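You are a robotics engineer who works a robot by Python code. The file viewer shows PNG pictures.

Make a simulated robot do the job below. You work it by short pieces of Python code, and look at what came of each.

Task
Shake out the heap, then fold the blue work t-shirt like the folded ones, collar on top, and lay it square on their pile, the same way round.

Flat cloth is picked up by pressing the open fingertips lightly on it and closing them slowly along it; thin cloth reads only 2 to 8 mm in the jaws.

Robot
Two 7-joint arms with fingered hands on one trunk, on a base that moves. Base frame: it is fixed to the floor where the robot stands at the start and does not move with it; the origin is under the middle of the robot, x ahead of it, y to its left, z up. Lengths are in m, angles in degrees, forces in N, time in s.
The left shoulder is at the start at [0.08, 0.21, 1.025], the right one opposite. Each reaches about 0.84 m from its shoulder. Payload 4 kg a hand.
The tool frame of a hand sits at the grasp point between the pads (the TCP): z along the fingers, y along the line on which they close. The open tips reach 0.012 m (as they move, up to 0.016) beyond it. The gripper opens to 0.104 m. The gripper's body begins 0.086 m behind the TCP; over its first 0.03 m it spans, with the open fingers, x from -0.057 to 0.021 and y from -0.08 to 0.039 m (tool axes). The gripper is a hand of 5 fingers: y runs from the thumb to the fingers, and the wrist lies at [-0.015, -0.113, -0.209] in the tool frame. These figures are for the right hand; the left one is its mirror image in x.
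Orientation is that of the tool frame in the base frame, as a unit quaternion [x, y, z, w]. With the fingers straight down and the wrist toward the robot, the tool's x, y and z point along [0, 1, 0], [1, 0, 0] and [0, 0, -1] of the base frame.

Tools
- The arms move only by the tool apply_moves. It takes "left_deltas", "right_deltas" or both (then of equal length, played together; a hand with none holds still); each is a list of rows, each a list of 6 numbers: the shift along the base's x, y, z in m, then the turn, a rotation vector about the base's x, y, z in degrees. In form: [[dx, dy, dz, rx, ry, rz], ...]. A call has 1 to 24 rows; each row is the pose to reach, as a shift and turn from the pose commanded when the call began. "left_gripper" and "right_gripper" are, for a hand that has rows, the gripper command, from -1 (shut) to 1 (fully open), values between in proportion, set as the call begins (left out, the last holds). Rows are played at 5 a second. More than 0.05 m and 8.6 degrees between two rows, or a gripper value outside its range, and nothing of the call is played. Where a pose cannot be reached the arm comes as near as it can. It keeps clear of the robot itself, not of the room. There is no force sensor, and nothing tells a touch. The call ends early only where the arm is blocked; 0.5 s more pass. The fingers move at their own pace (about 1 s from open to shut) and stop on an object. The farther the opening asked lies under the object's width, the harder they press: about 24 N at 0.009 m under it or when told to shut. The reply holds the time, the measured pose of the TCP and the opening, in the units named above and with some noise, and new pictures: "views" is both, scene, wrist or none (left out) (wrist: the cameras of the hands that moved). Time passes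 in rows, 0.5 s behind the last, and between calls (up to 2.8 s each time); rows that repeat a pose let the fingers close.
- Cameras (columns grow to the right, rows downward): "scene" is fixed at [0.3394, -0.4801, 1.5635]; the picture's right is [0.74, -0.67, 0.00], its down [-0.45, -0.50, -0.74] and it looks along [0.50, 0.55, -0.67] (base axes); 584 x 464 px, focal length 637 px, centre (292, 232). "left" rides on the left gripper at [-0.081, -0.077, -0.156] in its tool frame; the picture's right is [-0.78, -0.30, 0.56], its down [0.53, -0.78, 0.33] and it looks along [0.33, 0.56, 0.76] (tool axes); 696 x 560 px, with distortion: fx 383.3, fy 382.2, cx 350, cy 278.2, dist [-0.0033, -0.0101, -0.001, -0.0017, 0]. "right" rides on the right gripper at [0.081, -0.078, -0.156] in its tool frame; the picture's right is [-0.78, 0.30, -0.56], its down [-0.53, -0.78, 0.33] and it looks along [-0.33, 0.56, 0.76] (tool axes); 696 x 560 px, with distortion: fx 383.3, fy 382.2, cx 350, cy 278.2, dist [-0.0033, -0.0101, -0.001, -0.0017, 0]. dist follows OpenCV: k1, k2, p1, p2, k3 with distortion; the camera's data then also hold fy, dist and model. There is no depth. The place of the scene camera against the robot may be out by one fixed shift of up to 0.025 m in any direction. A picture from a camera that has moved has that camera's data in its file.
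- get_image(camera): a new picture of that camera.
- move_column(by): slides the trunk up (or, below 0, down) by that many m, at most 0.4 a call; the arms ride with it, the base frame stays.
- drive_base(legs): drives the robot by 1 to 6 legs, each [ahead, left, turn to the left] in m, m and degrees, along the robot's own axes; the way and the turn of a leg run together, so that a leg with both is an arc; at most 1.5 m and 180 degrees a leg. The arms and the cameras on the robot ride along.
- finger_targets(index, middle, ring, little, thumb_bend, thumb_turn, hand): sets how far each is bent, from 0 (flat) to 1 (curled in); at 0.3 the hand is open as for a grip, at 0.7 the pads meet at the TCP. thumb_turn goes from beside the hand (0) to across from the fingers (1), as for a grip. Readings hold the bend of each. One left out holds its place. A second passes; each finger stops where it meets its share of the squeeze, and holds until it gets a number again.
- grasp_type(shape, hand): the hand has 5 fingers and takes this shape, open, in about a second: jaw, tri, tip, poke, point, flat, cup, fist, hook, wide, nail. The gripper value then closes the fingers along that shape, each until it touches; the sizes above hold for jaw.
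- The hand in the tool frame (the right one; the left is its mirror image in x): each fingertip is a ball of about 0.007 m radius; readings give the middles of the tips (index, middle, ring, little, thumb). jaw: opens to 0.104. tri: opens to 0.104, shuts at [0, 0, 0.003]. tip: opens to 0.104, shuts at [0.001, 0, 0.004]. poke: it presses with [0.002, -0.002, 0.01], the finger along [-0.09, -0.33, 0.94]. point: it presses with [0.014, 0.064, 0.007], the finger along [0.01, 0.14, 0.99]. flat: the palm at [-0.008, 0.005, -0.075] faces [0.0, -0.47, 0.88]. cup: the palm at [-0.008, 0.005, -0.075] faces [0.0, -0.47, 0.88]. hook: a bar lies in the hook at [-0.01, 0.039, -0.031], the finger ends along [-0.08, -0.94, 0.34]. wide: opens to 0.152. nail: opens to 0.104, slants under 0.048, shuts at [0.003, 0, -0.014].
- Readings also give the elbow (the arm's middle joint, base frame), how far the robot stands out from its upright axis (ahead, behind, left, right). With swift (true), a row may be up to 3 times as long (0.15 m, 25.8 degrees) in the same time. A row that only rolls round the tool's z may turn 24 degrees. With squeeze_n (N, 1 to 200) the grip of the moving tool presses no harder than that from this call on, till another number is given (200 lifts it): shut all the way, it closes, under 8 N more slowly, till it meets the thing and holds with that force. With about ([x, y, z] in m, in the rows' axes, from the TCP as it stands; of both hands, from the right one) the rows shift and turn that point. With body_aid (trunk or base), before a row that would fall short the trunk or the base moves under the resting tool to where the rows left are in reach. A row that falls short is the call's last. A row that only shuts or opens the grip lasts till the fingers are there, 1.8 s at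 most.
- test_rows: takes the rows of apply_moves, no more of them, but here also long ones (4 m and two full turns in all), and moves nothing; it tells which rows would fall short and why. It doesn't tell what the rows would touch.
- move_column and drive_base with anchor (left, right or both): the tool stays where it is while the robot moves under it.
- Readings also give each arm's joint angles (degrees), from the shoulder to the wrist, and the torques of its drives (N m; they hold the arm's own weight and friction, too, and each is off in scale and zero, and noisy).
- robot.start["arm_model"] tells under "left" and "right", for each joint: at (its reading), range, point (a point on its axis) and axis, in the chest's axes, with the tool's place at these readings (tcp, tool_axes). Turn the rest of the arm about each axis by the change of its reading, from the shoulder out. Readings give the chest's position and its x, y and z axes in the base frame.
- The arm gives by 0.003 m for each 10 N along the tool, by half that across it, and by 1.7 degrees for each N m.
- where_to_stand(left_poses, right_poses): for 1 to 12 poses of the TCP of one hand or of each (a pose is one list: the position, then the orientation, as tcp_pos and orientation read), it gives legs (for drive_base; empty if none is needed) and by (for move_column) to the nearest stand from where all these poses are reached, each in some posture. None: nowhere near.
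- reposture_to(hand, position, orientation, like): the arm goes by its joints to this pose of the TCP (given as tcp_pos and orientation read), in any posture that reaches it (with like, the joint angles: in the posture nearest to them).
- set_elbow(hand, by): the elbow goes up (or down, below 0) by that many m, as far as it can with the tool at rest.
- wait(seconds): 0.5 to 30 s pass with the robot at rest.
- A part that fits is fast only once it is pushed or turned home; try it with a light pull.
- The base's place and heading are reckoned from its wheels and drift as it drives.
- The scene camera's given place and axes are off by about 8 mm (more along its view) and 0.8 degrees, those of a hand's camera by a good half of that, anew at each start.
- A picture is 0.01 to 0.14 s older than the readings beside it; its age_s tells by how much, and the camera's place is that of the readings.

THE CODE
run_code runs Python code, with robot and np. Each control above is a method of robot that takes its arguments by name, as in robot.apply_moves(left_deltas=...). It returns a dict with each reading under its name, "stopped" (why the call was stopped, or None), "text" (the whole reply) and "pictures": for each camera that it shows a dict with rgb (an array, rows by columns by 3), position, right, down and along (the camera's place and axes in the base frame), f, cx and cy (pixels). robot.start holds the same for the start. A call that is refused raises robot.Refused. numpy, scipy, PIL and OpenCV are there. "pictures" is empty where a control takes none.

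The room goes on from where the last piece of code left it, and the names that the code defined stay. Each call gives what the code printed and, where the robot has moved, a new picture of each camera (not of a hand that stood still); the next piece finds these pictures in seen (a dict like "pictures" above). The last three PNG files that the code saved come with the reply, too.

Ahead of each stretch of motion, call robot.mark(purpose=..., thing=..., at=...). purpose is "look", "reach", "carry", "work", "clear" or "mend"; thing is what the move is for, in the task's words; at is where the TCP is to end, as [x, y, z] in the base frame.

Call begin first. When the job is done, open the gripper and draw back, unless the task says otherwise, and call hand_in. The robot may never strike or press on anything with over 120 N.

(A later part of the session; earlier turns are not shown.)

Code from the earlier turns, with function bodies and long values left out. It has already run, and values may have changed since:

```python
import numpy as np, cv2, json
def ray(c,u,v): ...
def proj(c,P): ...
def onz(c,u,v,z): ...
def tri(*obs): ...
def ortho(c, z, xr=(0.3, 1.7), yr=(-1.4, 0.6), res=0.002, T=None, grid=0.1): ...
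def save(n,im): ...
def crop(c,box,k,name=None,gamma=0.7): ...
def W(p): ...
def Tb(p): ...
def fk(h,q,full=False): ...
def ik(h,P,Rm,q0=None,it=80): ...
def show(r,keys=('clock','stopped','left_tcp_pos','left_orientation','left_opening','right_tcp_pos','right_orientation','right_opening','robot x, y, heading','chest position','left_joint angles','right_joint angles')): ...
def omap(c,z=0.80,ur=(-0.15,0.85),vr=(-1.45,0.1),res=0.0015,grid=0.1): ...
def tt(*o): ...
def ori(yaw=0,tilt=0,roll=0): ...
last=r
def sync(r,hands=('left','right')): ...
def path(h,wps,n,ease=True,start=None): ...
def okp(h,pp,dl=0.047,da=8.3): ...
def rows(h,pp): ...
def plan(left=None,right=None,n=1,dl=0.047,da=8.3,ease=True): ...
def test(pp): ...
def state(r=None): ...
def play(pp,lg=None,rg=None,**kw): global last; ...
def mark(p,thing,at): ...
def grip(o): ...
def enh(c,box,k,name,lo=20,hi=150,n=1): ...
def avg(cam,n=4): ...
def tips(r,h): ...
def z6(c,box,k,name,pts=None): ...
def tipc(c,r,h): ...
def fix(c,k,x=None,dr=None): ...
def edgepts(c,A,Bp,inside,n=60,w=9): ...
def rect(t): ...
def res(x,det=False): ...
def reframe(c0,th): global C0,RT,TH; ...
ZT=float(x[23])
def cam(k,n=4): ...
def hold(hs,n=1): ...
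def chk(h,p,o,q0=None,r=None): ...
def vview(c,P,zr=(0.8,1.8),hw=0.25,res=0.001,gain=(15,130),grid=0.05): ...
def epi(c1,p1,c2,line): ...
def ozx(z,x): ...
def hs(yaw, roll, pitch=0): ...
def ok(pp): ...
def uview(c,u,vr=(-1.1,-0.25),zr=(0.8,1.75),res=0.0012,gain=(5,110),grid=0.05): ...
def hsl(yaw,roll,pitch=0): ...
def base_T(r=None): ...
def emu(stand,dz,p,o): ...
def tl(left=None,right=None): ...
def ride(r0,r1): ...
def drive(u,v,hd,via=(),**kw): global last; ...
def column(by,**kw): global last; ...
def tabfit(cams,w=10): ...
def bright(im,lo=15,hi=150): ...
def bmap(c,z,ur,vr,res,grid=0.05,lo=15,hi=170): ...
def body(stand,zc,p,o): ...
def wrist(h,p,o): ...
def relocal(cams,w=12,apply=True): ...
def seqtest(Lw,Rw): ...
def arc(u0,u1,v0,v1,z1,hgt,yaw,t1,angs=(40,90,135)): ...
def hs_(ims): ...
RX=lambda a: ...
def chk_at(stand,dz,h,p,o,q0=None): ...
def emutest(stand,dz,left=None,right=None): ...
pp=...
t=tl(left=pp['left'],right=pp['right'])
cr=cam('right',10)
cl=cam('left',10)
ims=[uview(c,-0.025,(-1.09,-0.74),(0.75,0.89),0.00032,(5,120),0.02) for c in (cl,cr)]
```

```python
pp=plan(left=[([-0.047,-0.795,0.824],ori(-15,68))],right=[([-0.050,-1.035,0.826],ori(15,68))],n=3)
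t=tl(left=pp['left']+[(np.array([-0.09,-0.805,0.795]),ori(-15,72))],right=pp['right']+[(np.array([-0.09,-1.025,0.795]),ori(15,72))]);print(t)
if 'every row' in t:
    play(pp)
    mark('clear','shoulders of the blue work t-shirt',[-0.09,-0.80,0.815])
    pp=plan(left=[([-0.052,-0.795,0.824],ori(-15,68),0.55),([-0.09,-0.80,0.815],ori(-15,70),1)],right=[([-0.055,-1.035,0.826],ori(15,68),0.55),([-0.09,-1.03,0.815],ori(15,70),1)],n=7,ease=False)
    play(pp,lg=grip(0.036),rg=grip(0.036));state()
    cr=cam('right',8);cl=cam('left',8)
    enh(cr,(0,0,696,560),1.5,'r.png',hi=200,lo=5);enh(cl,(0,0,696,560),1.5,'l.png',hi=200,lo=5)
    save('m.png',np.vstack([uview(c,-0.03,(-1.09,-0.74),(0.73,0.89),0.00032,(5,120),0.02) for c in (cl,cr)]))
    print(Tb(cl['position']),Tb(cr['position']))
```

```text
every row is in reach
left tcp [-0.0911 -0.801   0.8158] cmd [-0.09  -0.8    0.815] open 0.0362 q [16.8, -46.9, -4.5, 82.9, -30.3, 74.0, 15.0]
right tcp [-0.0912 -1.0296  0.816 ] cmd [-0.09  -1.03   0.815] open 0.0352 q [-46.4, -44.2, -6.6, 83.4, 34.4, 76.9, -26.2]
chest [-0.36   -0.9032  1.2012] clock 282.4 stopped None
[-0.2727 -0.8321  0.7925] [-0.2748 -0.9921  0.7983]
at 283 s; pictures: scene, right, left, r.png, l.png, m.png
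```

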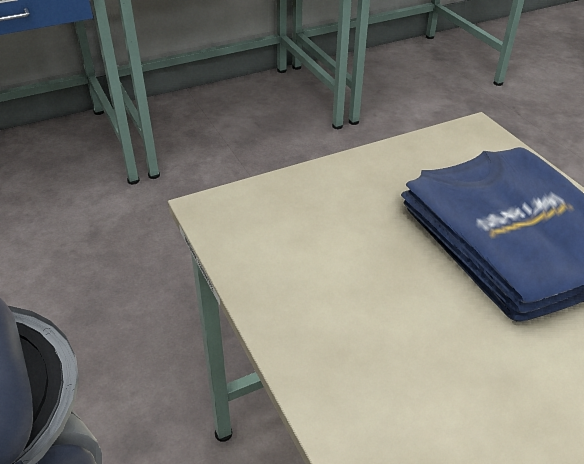

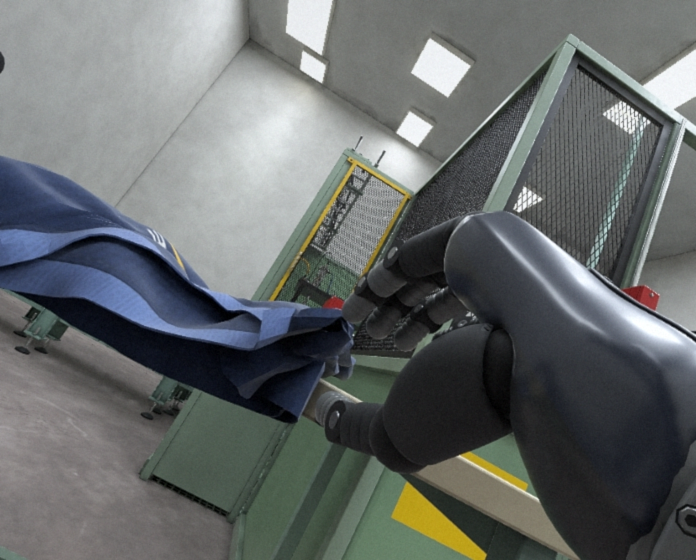

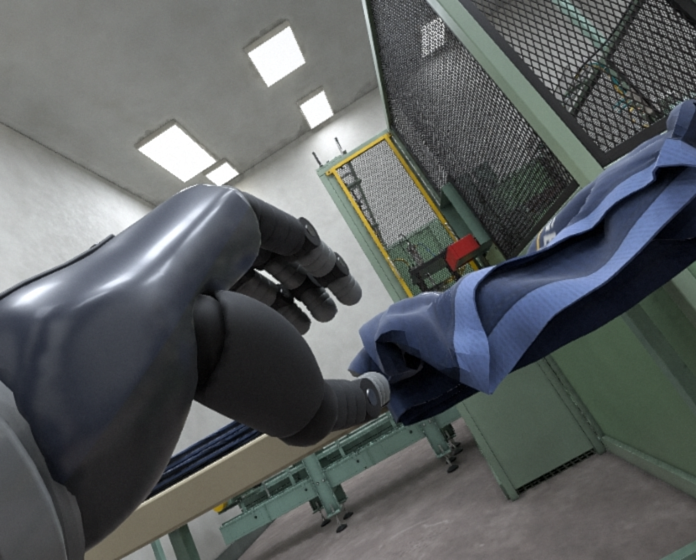

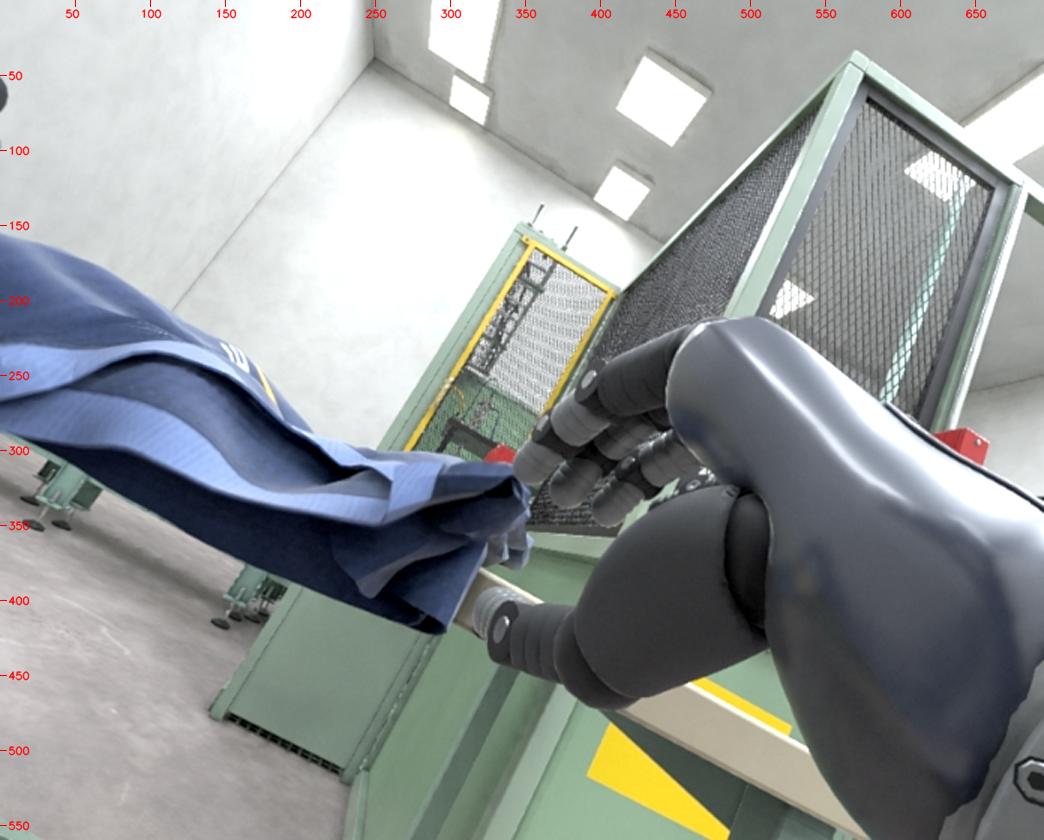

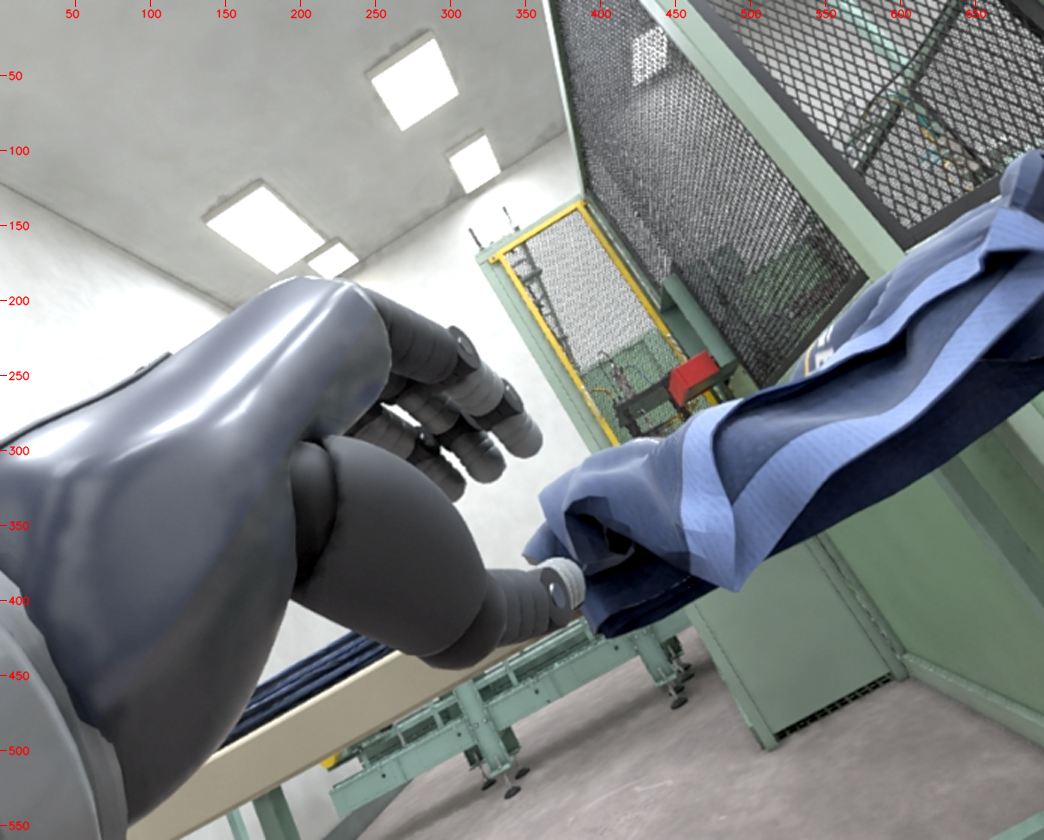

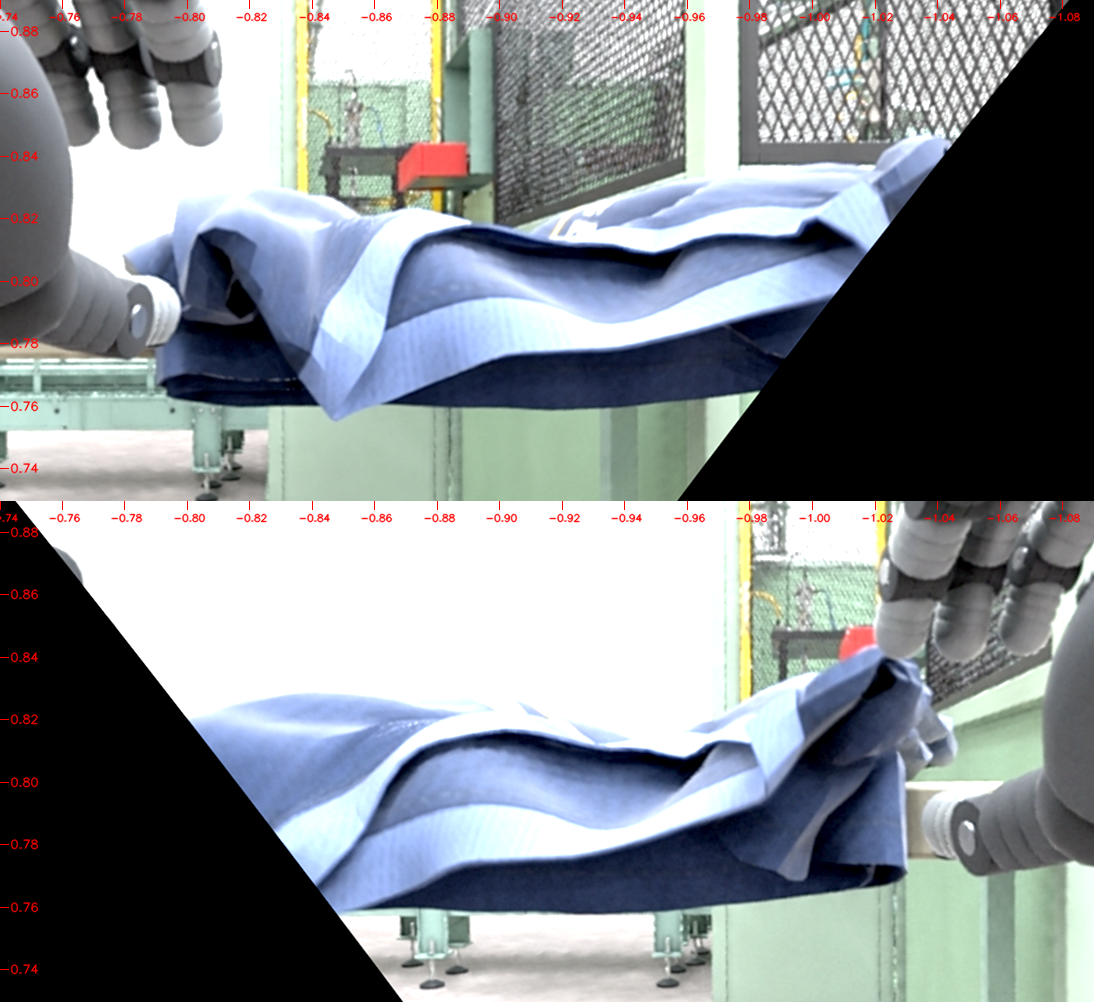

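```python
crA,clA=cr,cl
pp=plan(left=[([-0.088,-0.816,0.797],ori(-15,88))],right=[([-0.088,-1.007,0.797],ori(15,88))],n=5)
t=tl(left=pp['left']+[(np.array([-0.005,-0.816,0.797]),ori(-15,88)),(np.array([-0.016,-0.816,0.82]),ori(-15,88))],right=pp['right']+[(np.array([-0.005,-1.007,0.797]),ori(15,88)),(np.array([-0.016,-1.007,0.82]),ori(15,88))]);print(t)
if 'every row' in t:
    mark('reach','collar end of the folded blue work t-shirt',[-0.016,-0.816,0.803])
    play(pp,lg=1,rg=1);state()
    print(np.array([Tb(x) for x in tips(last,'left')]).round(4));print(np.array([Tb(x) for x in tips(last,'right')]).round(4))
    cr=cam('right',8);cl=cam('left',8)
    enh(cr,(0,0,696,560),1.5,'r.png',hi=200,lo=5);enh(cl,(0,0,696,560),1.5,'l.png',hi=200,lo=5)
    save('m.png',np.vstack([uview(c,-0.03,(-1.09,-0.74),(0.72,0.88),0.00032,(5,120),0.02) for c in (cl,cr)]))
    print(Tb(cl['position']),Tb(cr['position']))
```

```text
every row is in reach
left tcp [-0.089  -0.8159  0.7977] cmd [-0.088 -0.816  0.797] open 0.104 q [20.3, -30.3, -11.5, 55.4, -24.9, 99.6, 6.5]
right tcp [-0.0893 -1.0064  0.7988] cmd [-0.088 -1.007  0.797] open 0.0965 q [-45.9, -26.3, -7.9, 56.7, 28.6, 101.0, -21.5]
chest [-0.3601 -0.903   1.2006] clock 284.7 stopped None
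[[-0.0857 -0.8232  0.8552]
 [-0.08   -0.807   0.8565]
 [-0.0802 -0.7891  0.8561]
 [-0.092  -0.7704  0.8521]
 [-0.0886 -0.816   0.7383]]
[[-0.0862 -0.9994  0.8572]
 [-0.08   -1.0152  0.8578]
 [-0.0805 -1.0328  0.859 ]
 [-0.0946 -1.052   0.8552]
 [-0.0892 -1.0067  0.7385]]
[-0.2556 -0.8519  0.7243] [-0.2594 -0.9668  0.7292]
at 285 s; pictures: scene, right, left, r.png, l.png, m.png
```

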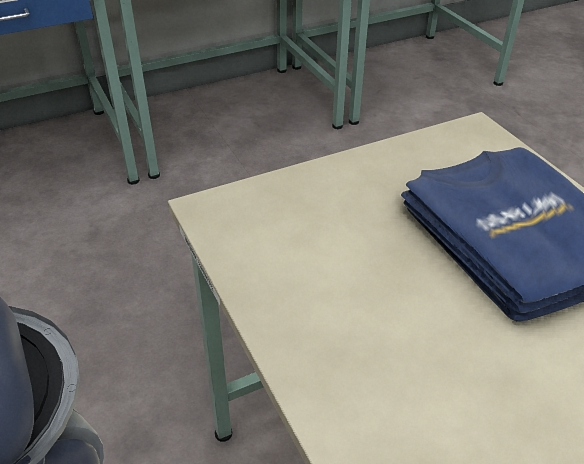

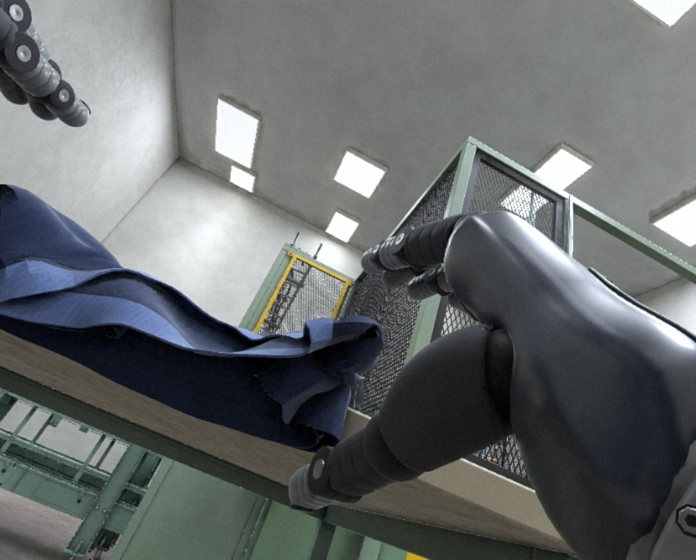

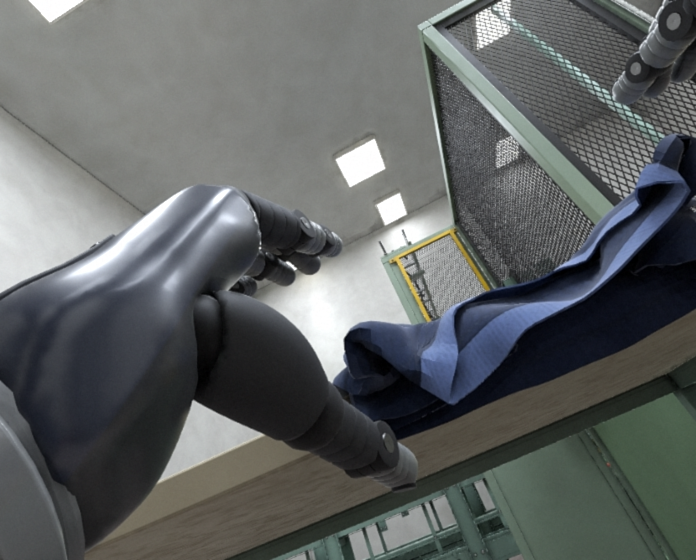

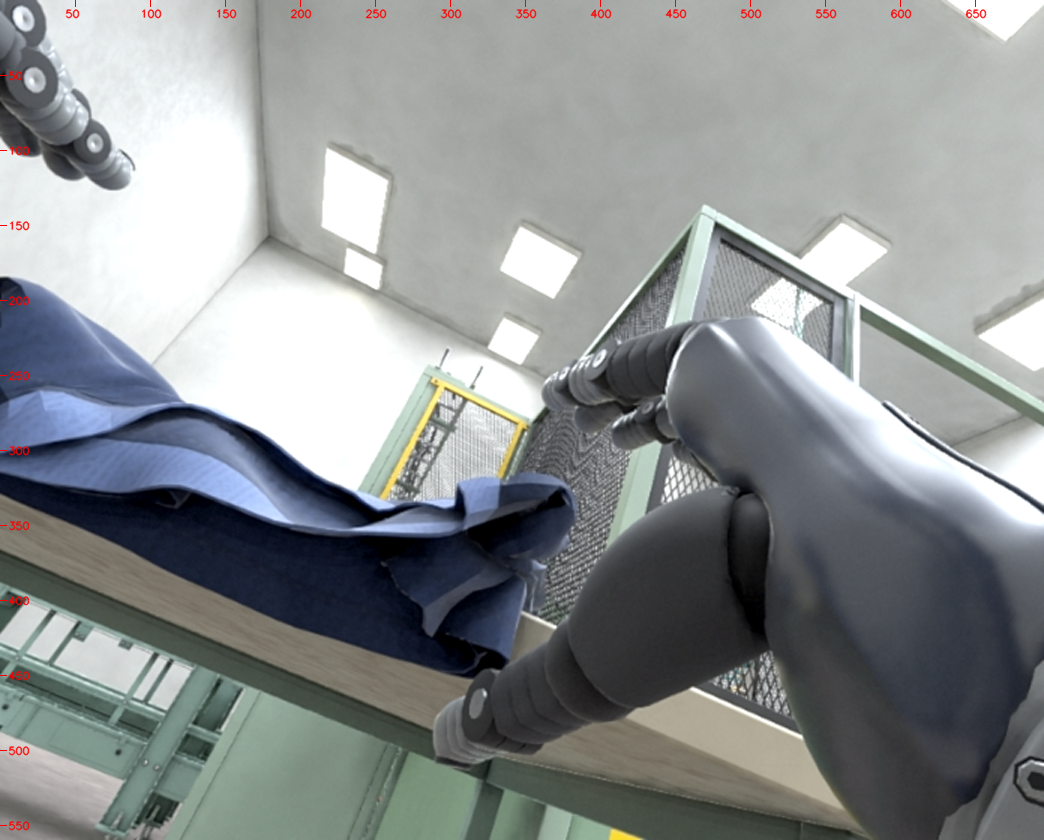

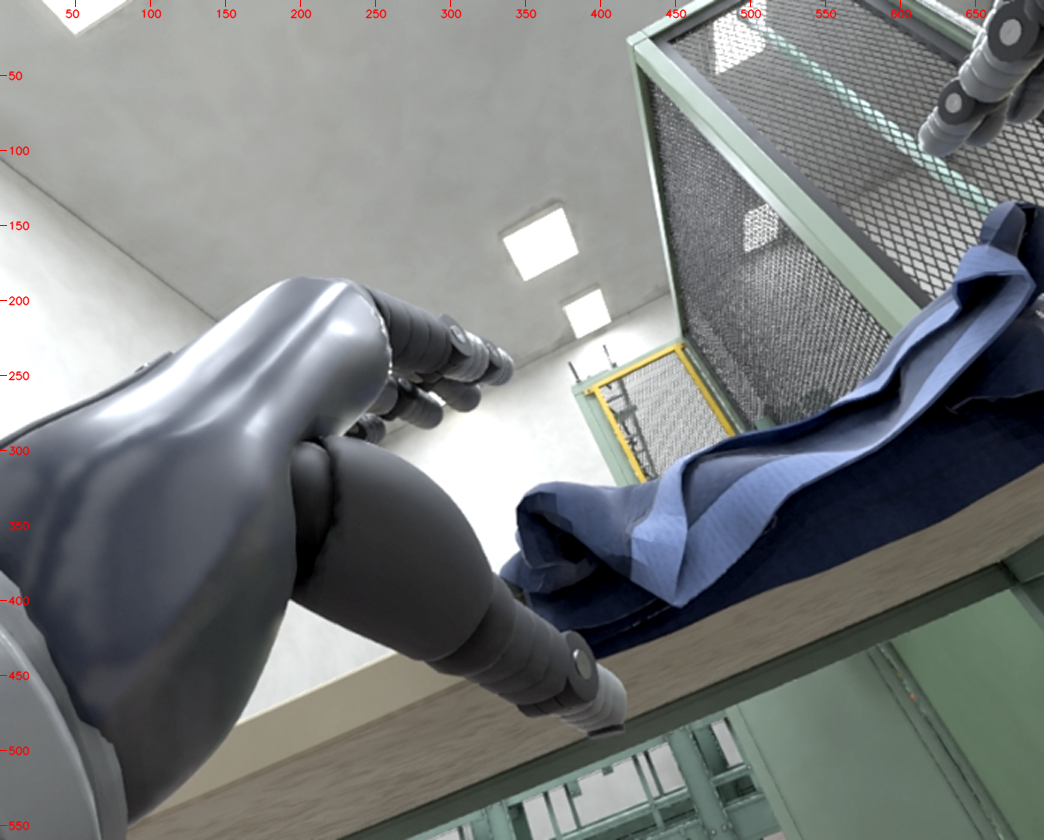

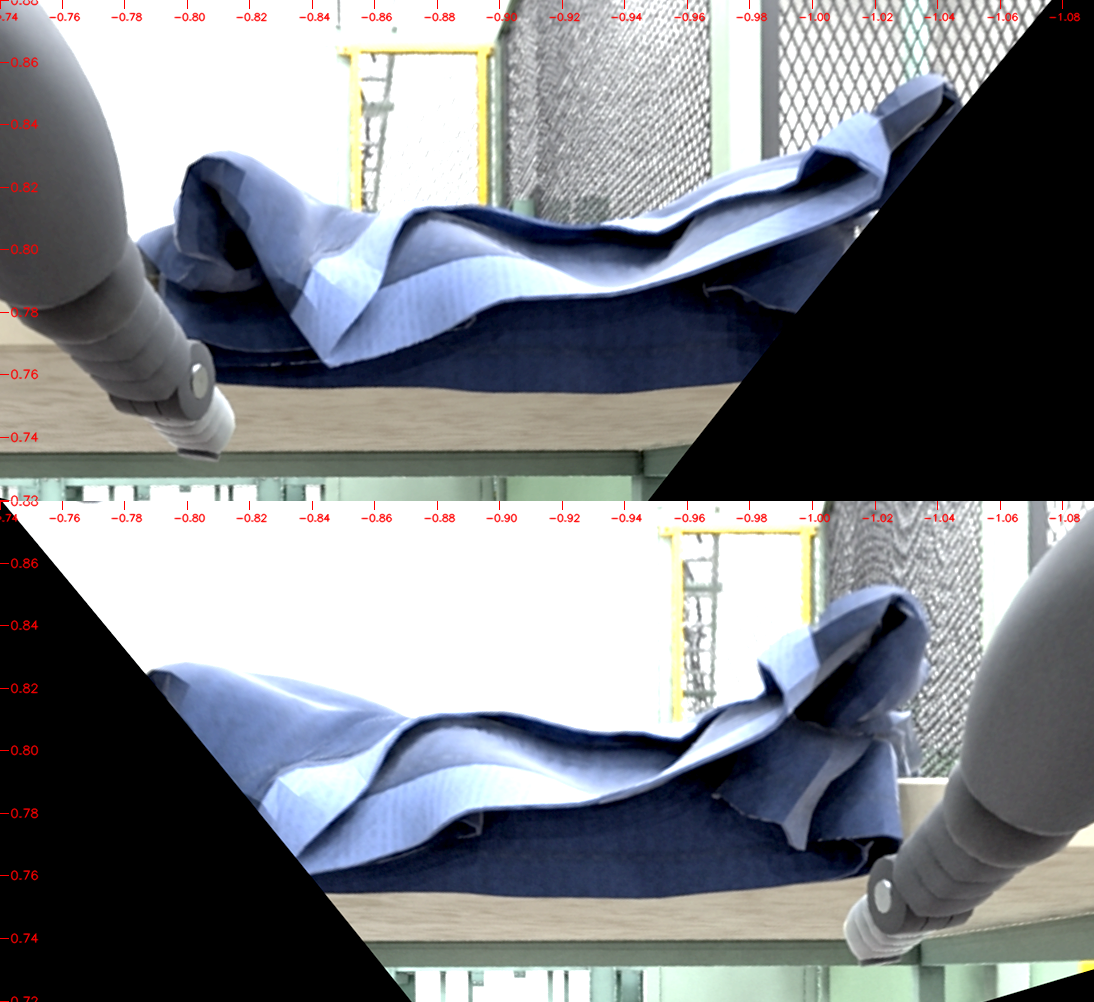

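```python
oL=ori(-15,88);oR=ori(15,88)
pp=plan(left=[([-0.06,-0.816,0.791],oL,0.3),([0.002,-0.816,0.791],oL,1)],right=[([-0.06,-1.007,0.793],oR,0.3),([0.002,-1.007,0.793],oR,1)],n=6)
play(pp)
pp=plan(left=[([0.000,-0.816,0.796],oL)],right=[([0.000,-1.007,0.796],oR)],n=3)
play(pp,lg=grip(0.058),rg=grip(0.058));state()
print(np.array([Tb(x) for x in tips(last,'left')]).round(4));print(np.array([Tb(x) for x in tips(last,'right')]).round(4))
cr=cam('right',6);cl=cam('left',6)
enh(cr,(100,150,560,560),2.2,'r.png',hi=160,lo=0);enh(cl,(140,150,600,560),2.2,'l.png',hi=160,lo=0)
```

```text
left tcp [-0.0003 -0.8164  0.7966] cmd [ 0.    -0.816  0.796] open 0.0676 q [26.4, -19.5, -21.5, 52.7, -21.8, 90.5, 6.8]
right tcp [-0.0006 -1.0065  0.7971] cmd [ 0.    -1.007  0.796] open 0.0587 q [-48.6, -18.2, 8.1, 53.8, 23.0, 91.3, -13.5]
chest [-0.3593 -0.9029  1.2013] clock 290.0 stopped None
[[ 0.0034 -0.8238  0.8326]
 [ 0.0074 -0.8077  0.8335]
 [ 0.008  -0.7894  0.8324]
 [ 0.0006 -0.7736  0.834 ]
 [ 0.0016 -0.8167  0.7541]]
[[ 0.0032 -0.9995  0.8345]
 [ 0.0073 -1.0149  0.8368]
 [ 0.0085 -1.0331  0.8337]
 [-0.0003 -1.0501  0.835 ]
 [ 0.0015 -1.0072  0.7621]]
at 290 s; pictures: scene, right, left, r.png, l.png
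```

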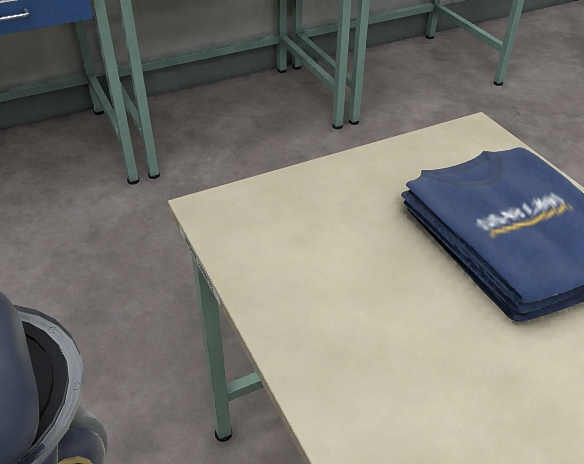

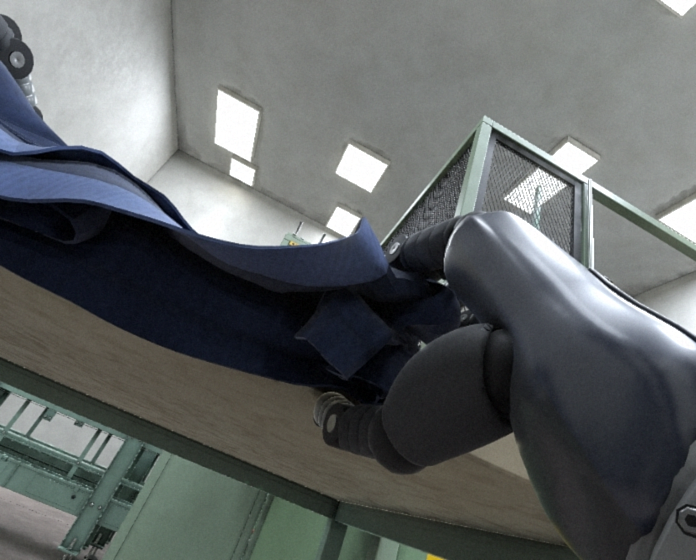

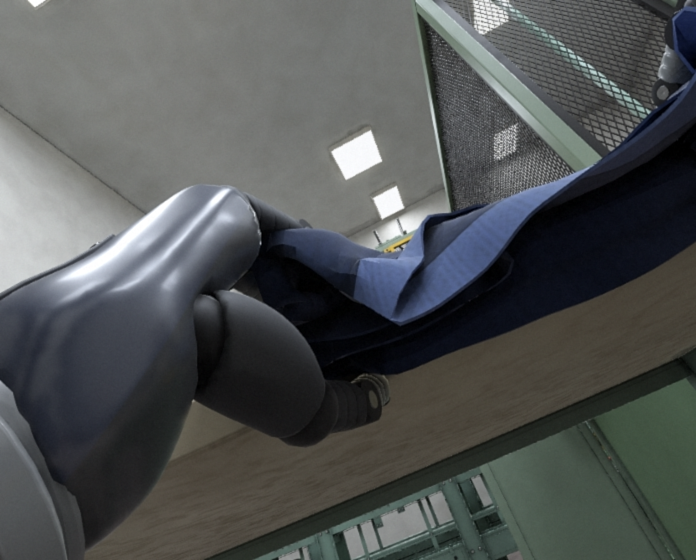

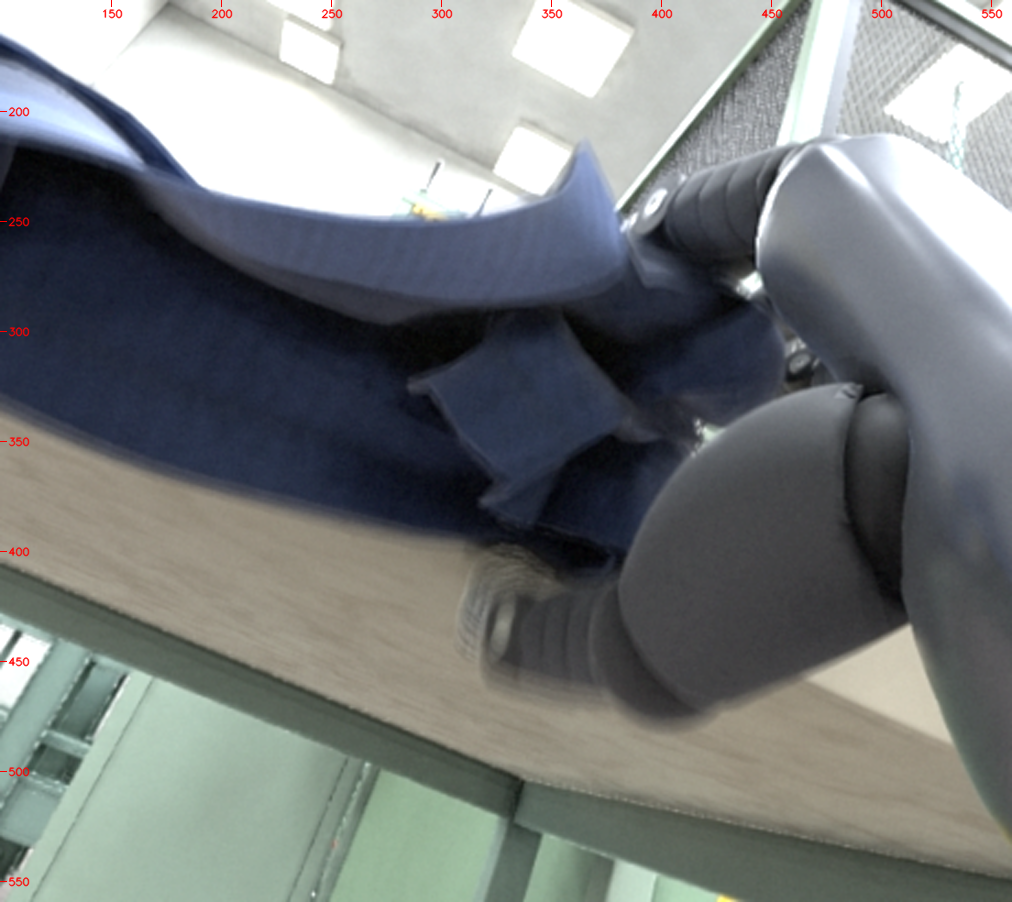

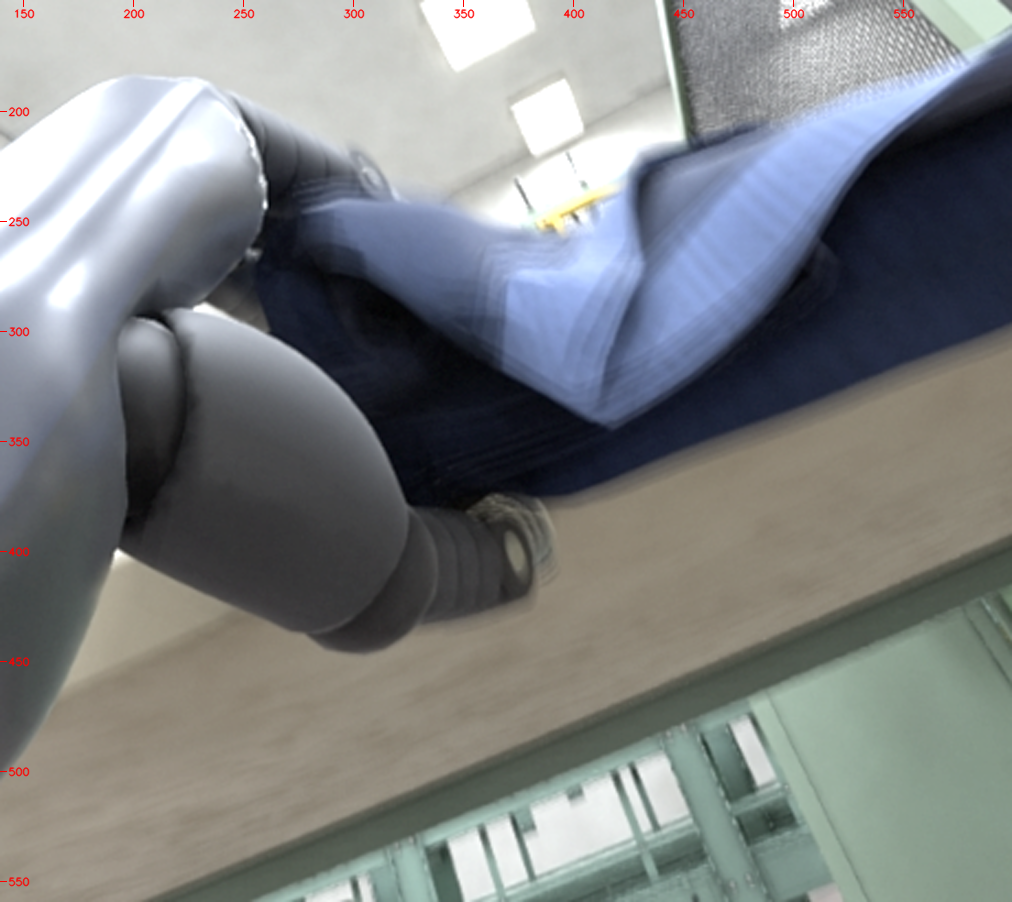

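```python
r=robot.get_image(camera='left');print([k for k in r.keys()])
if 'left_fingertips' in r:
    print(r['left_opening'],r['right_opening']);print(np.array([Tb(x) for x in tips(r,'left')]).round(4));print(np.array([Tb(x) for x in tips(r,'right')]).round(4))
cr=cam('right',8);cl=cam('left',8)
enh(cr,(220,280,460,500),4,'r.png',hi=110,lo=0);enh(cl,(240,260,480,480),4,'l.png',hi=110,lo=0)
```

```text
['stopped', 'text', 'taken', 'pictures']
at 291 s; pictures: r.png, l.png
```

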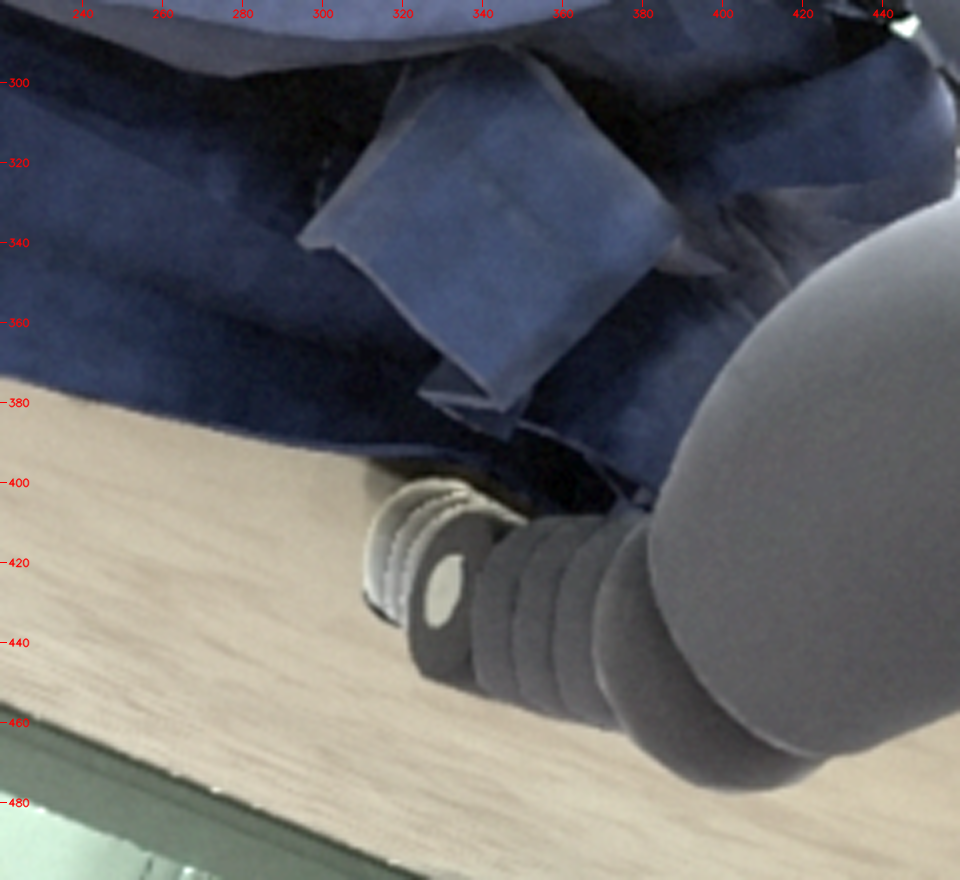

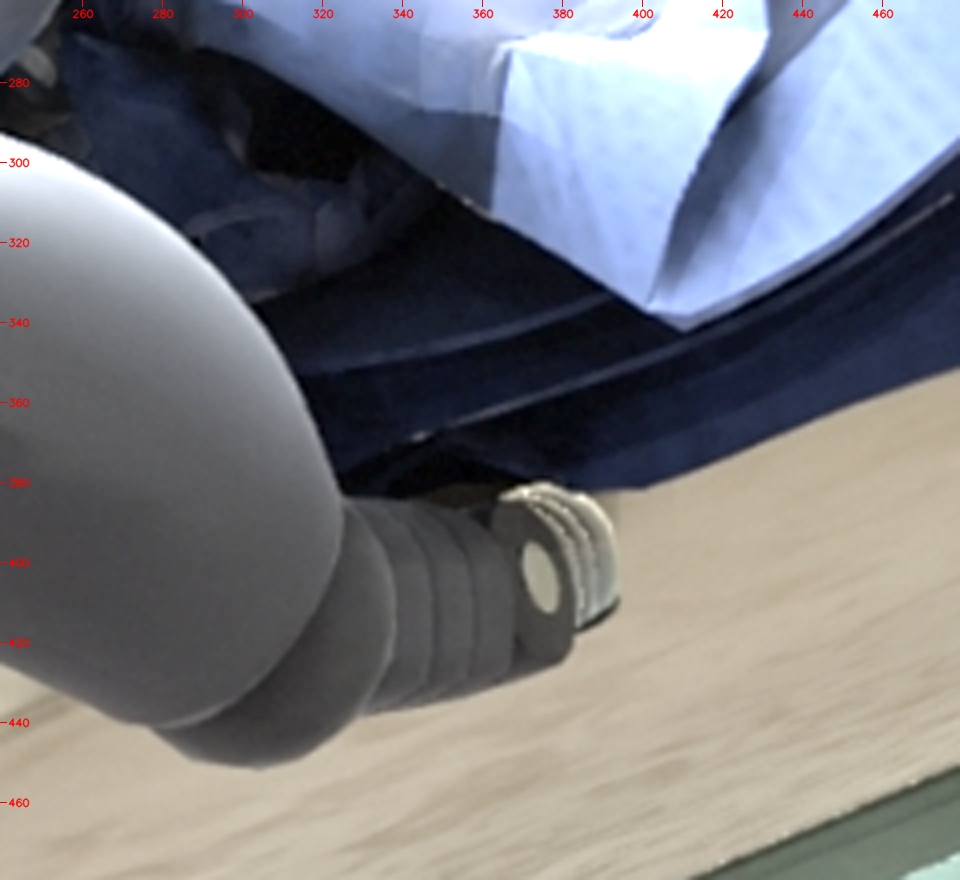

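```python
pp=plan(left=[([0.000,-0.816,0.789],oL,0.55),([0.018,-0.816,0.789],oL,1)],right=[([0.000,-1.007,0.790],oR,0.55),([0.018,-1.007,0.790],oR,1)],n=7,ease=False)
play(pp,lg=1,rg=1)
pp=plan(left=[([0.017,-0.816,0.795],oL)],right=[([0.017,-1.007,0.795],oR)],n=7,ease=False)
play(pp,lg=grip(0.058),rg=grip(0.058));state()
print(np.array([Tb(x) for x in tips(last,'left')]).round(4));print(np.array([Tb(x) for x in tips(last,'right')]).round(4))
cr=cam('right',6);cl=cam('left',6)
enh(cr,(160,200,500,500),3,'r.png',hi=110,lo=0);enh(cl,(200,180,540,480),3,'l.png',hi=110,lo=0)
```

```text
left tcp [ 0.0166 -0.8164  0.7945] cmd [ 0.017 -0.816  0.795] open 0.0424 q [27.2, -16.7, -24.4, 50.9, -19.8, 89.3, 6.1]
right tcp [ 0.0166 -1.0063  0.7955] cmd [ 0.017 -1.007  0.795] open 0.0589 q [-48.8, -16.0, 11.6, 52.3, 20.8, 89.8, -11.5]
chest [-0.3591 -0.9029  1.2013] clock 296.2 stopped None
[[ 0.02   -0.8231  0.8228]
 [ 0.0247 -0.8071  0.8242]
 [ 0.0249 -0.789   0.8189]
 [ 0.0174 -0.7735  0.821 ]
 [ 0.0183 -0.8178  0.7638]]
[[ 0.0201 -0.9994  0.832 ]
 [ 0.0244 -1.0159  0.8316]
 [ 0.0255 -1.0313  0.8334]
 [ 0.0171 -1.0509  0.8337]
 [ 0.0186 -1.0063  0.7588]]
at 296 s; pictures: scene, right, left, r.png, l.png
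```

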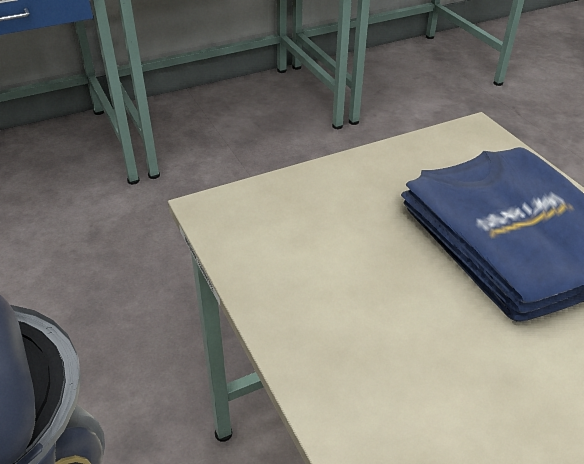

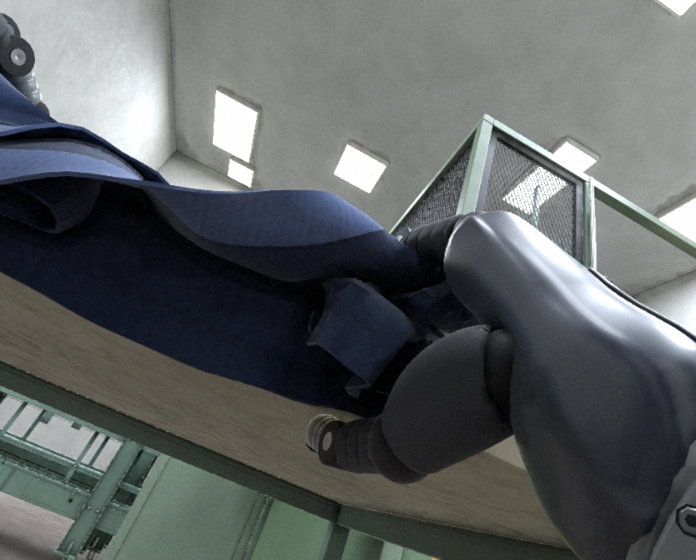

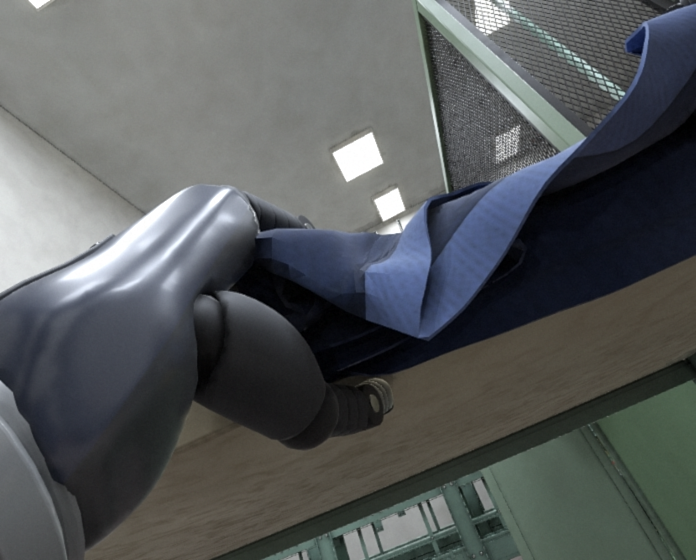

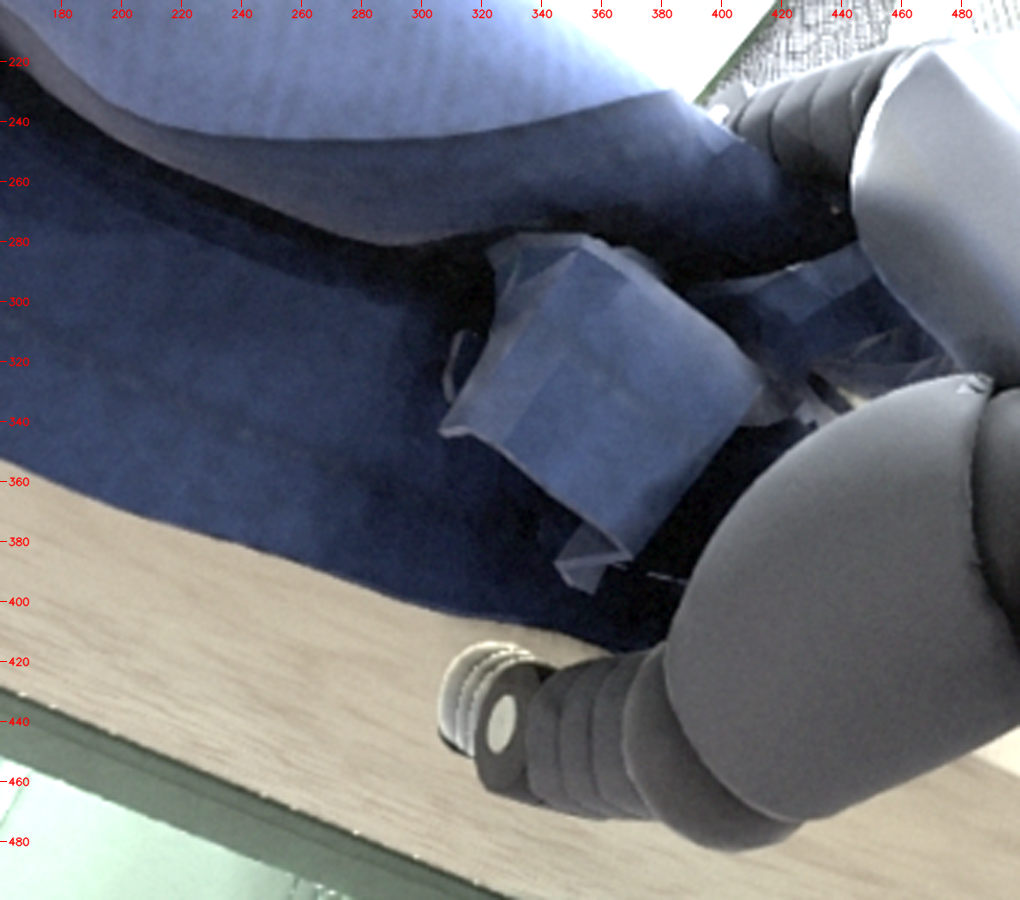

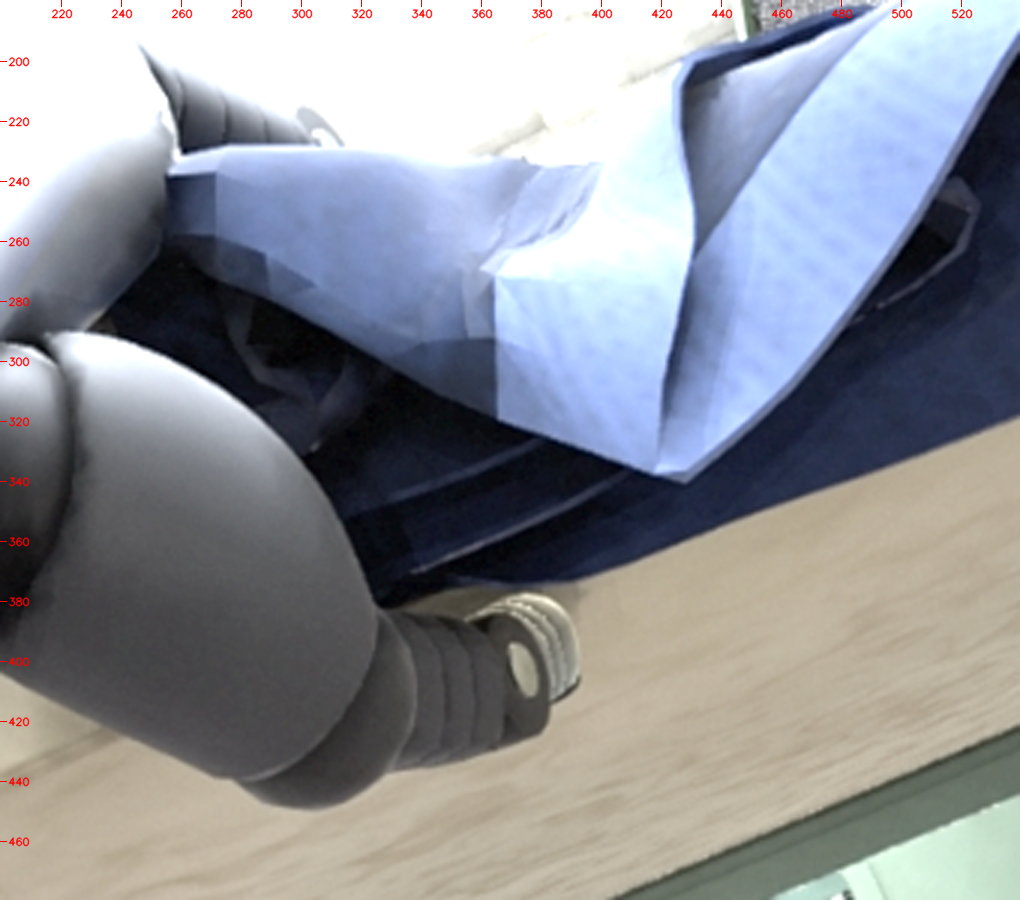

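```python
def both(w,vl=-0.816,vr=-1.007,yl=-15):
    return dict(left=[([x[0],vl,x[1]],ori(yl,x[2]))+tuple(x[3:]) for x in w],right=[([x[0],vr,x[1]],ori(-yl,x[2]))+tuple(x[3:]) for x in w])
pp=plan(**both([(0.016,0.799,88,0.3),(-0.006,0.801,88,0.6),(-0.014,0.807,88,0.75),(-0.016,0.824,88,1)]),n=11,ease=False)
t=tl(left=pp['left'],right=pp['right']);print(t)
if 'every row' in t:
    play(pp,lg=grip(0.062));state()
    print(np.array([Tb(x) for x in tips(last,'left')]).round(4));print(np.array([Tb(x) for x in tips(last,'right')]).round(4))
    cr=cam('right',6);cl=cam('left',6)
    enh(cr,(160,200,500,500),3,'r.png',hi=130,lo=0);enh(cl,(200,180,540,480),3,'l.png',hi=130,lo=0)
```

```text
every row is in reach
left tcp [-0.017  -0.8163  0.8241] cmd [-0.016 -0.816  0.824] open 0.0625 q [23.2, -26.1, -17.0, 63.0, -23.5, 87.4, 9.0]
right tcp [-0.0171 -1.0066  0.8256] cmd [-0.016 -1.007  0.824] open 0.0589 q [-48.3, -24.4, 4.5, 64.4, 25.3, 88.3, -17.7]
chest [-0.3596 -0.903   1.2015] clock 298.8 stopped None
[[-0.0135 -0.8239  0.8617]
 [-0.0096 -0.8068  0.862 ]
 [-0.0064 -0.7891  0.8637]
 [-0.0168 -0.7718  0.8651]
 [-0.015  -0.8157  0.7855]]
[[-0.0133 -0.9989  0.8619]
 [-0.0093 -1.0162  0.8617]
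 [-0.0083 -1.0316  0.8635]
 [-0.0166 -1.0512  0.8638]
 [-0.0151 -1.0065  0.7889]]
at 299 s; pictures: scene, right, left, r.png, l.png
```

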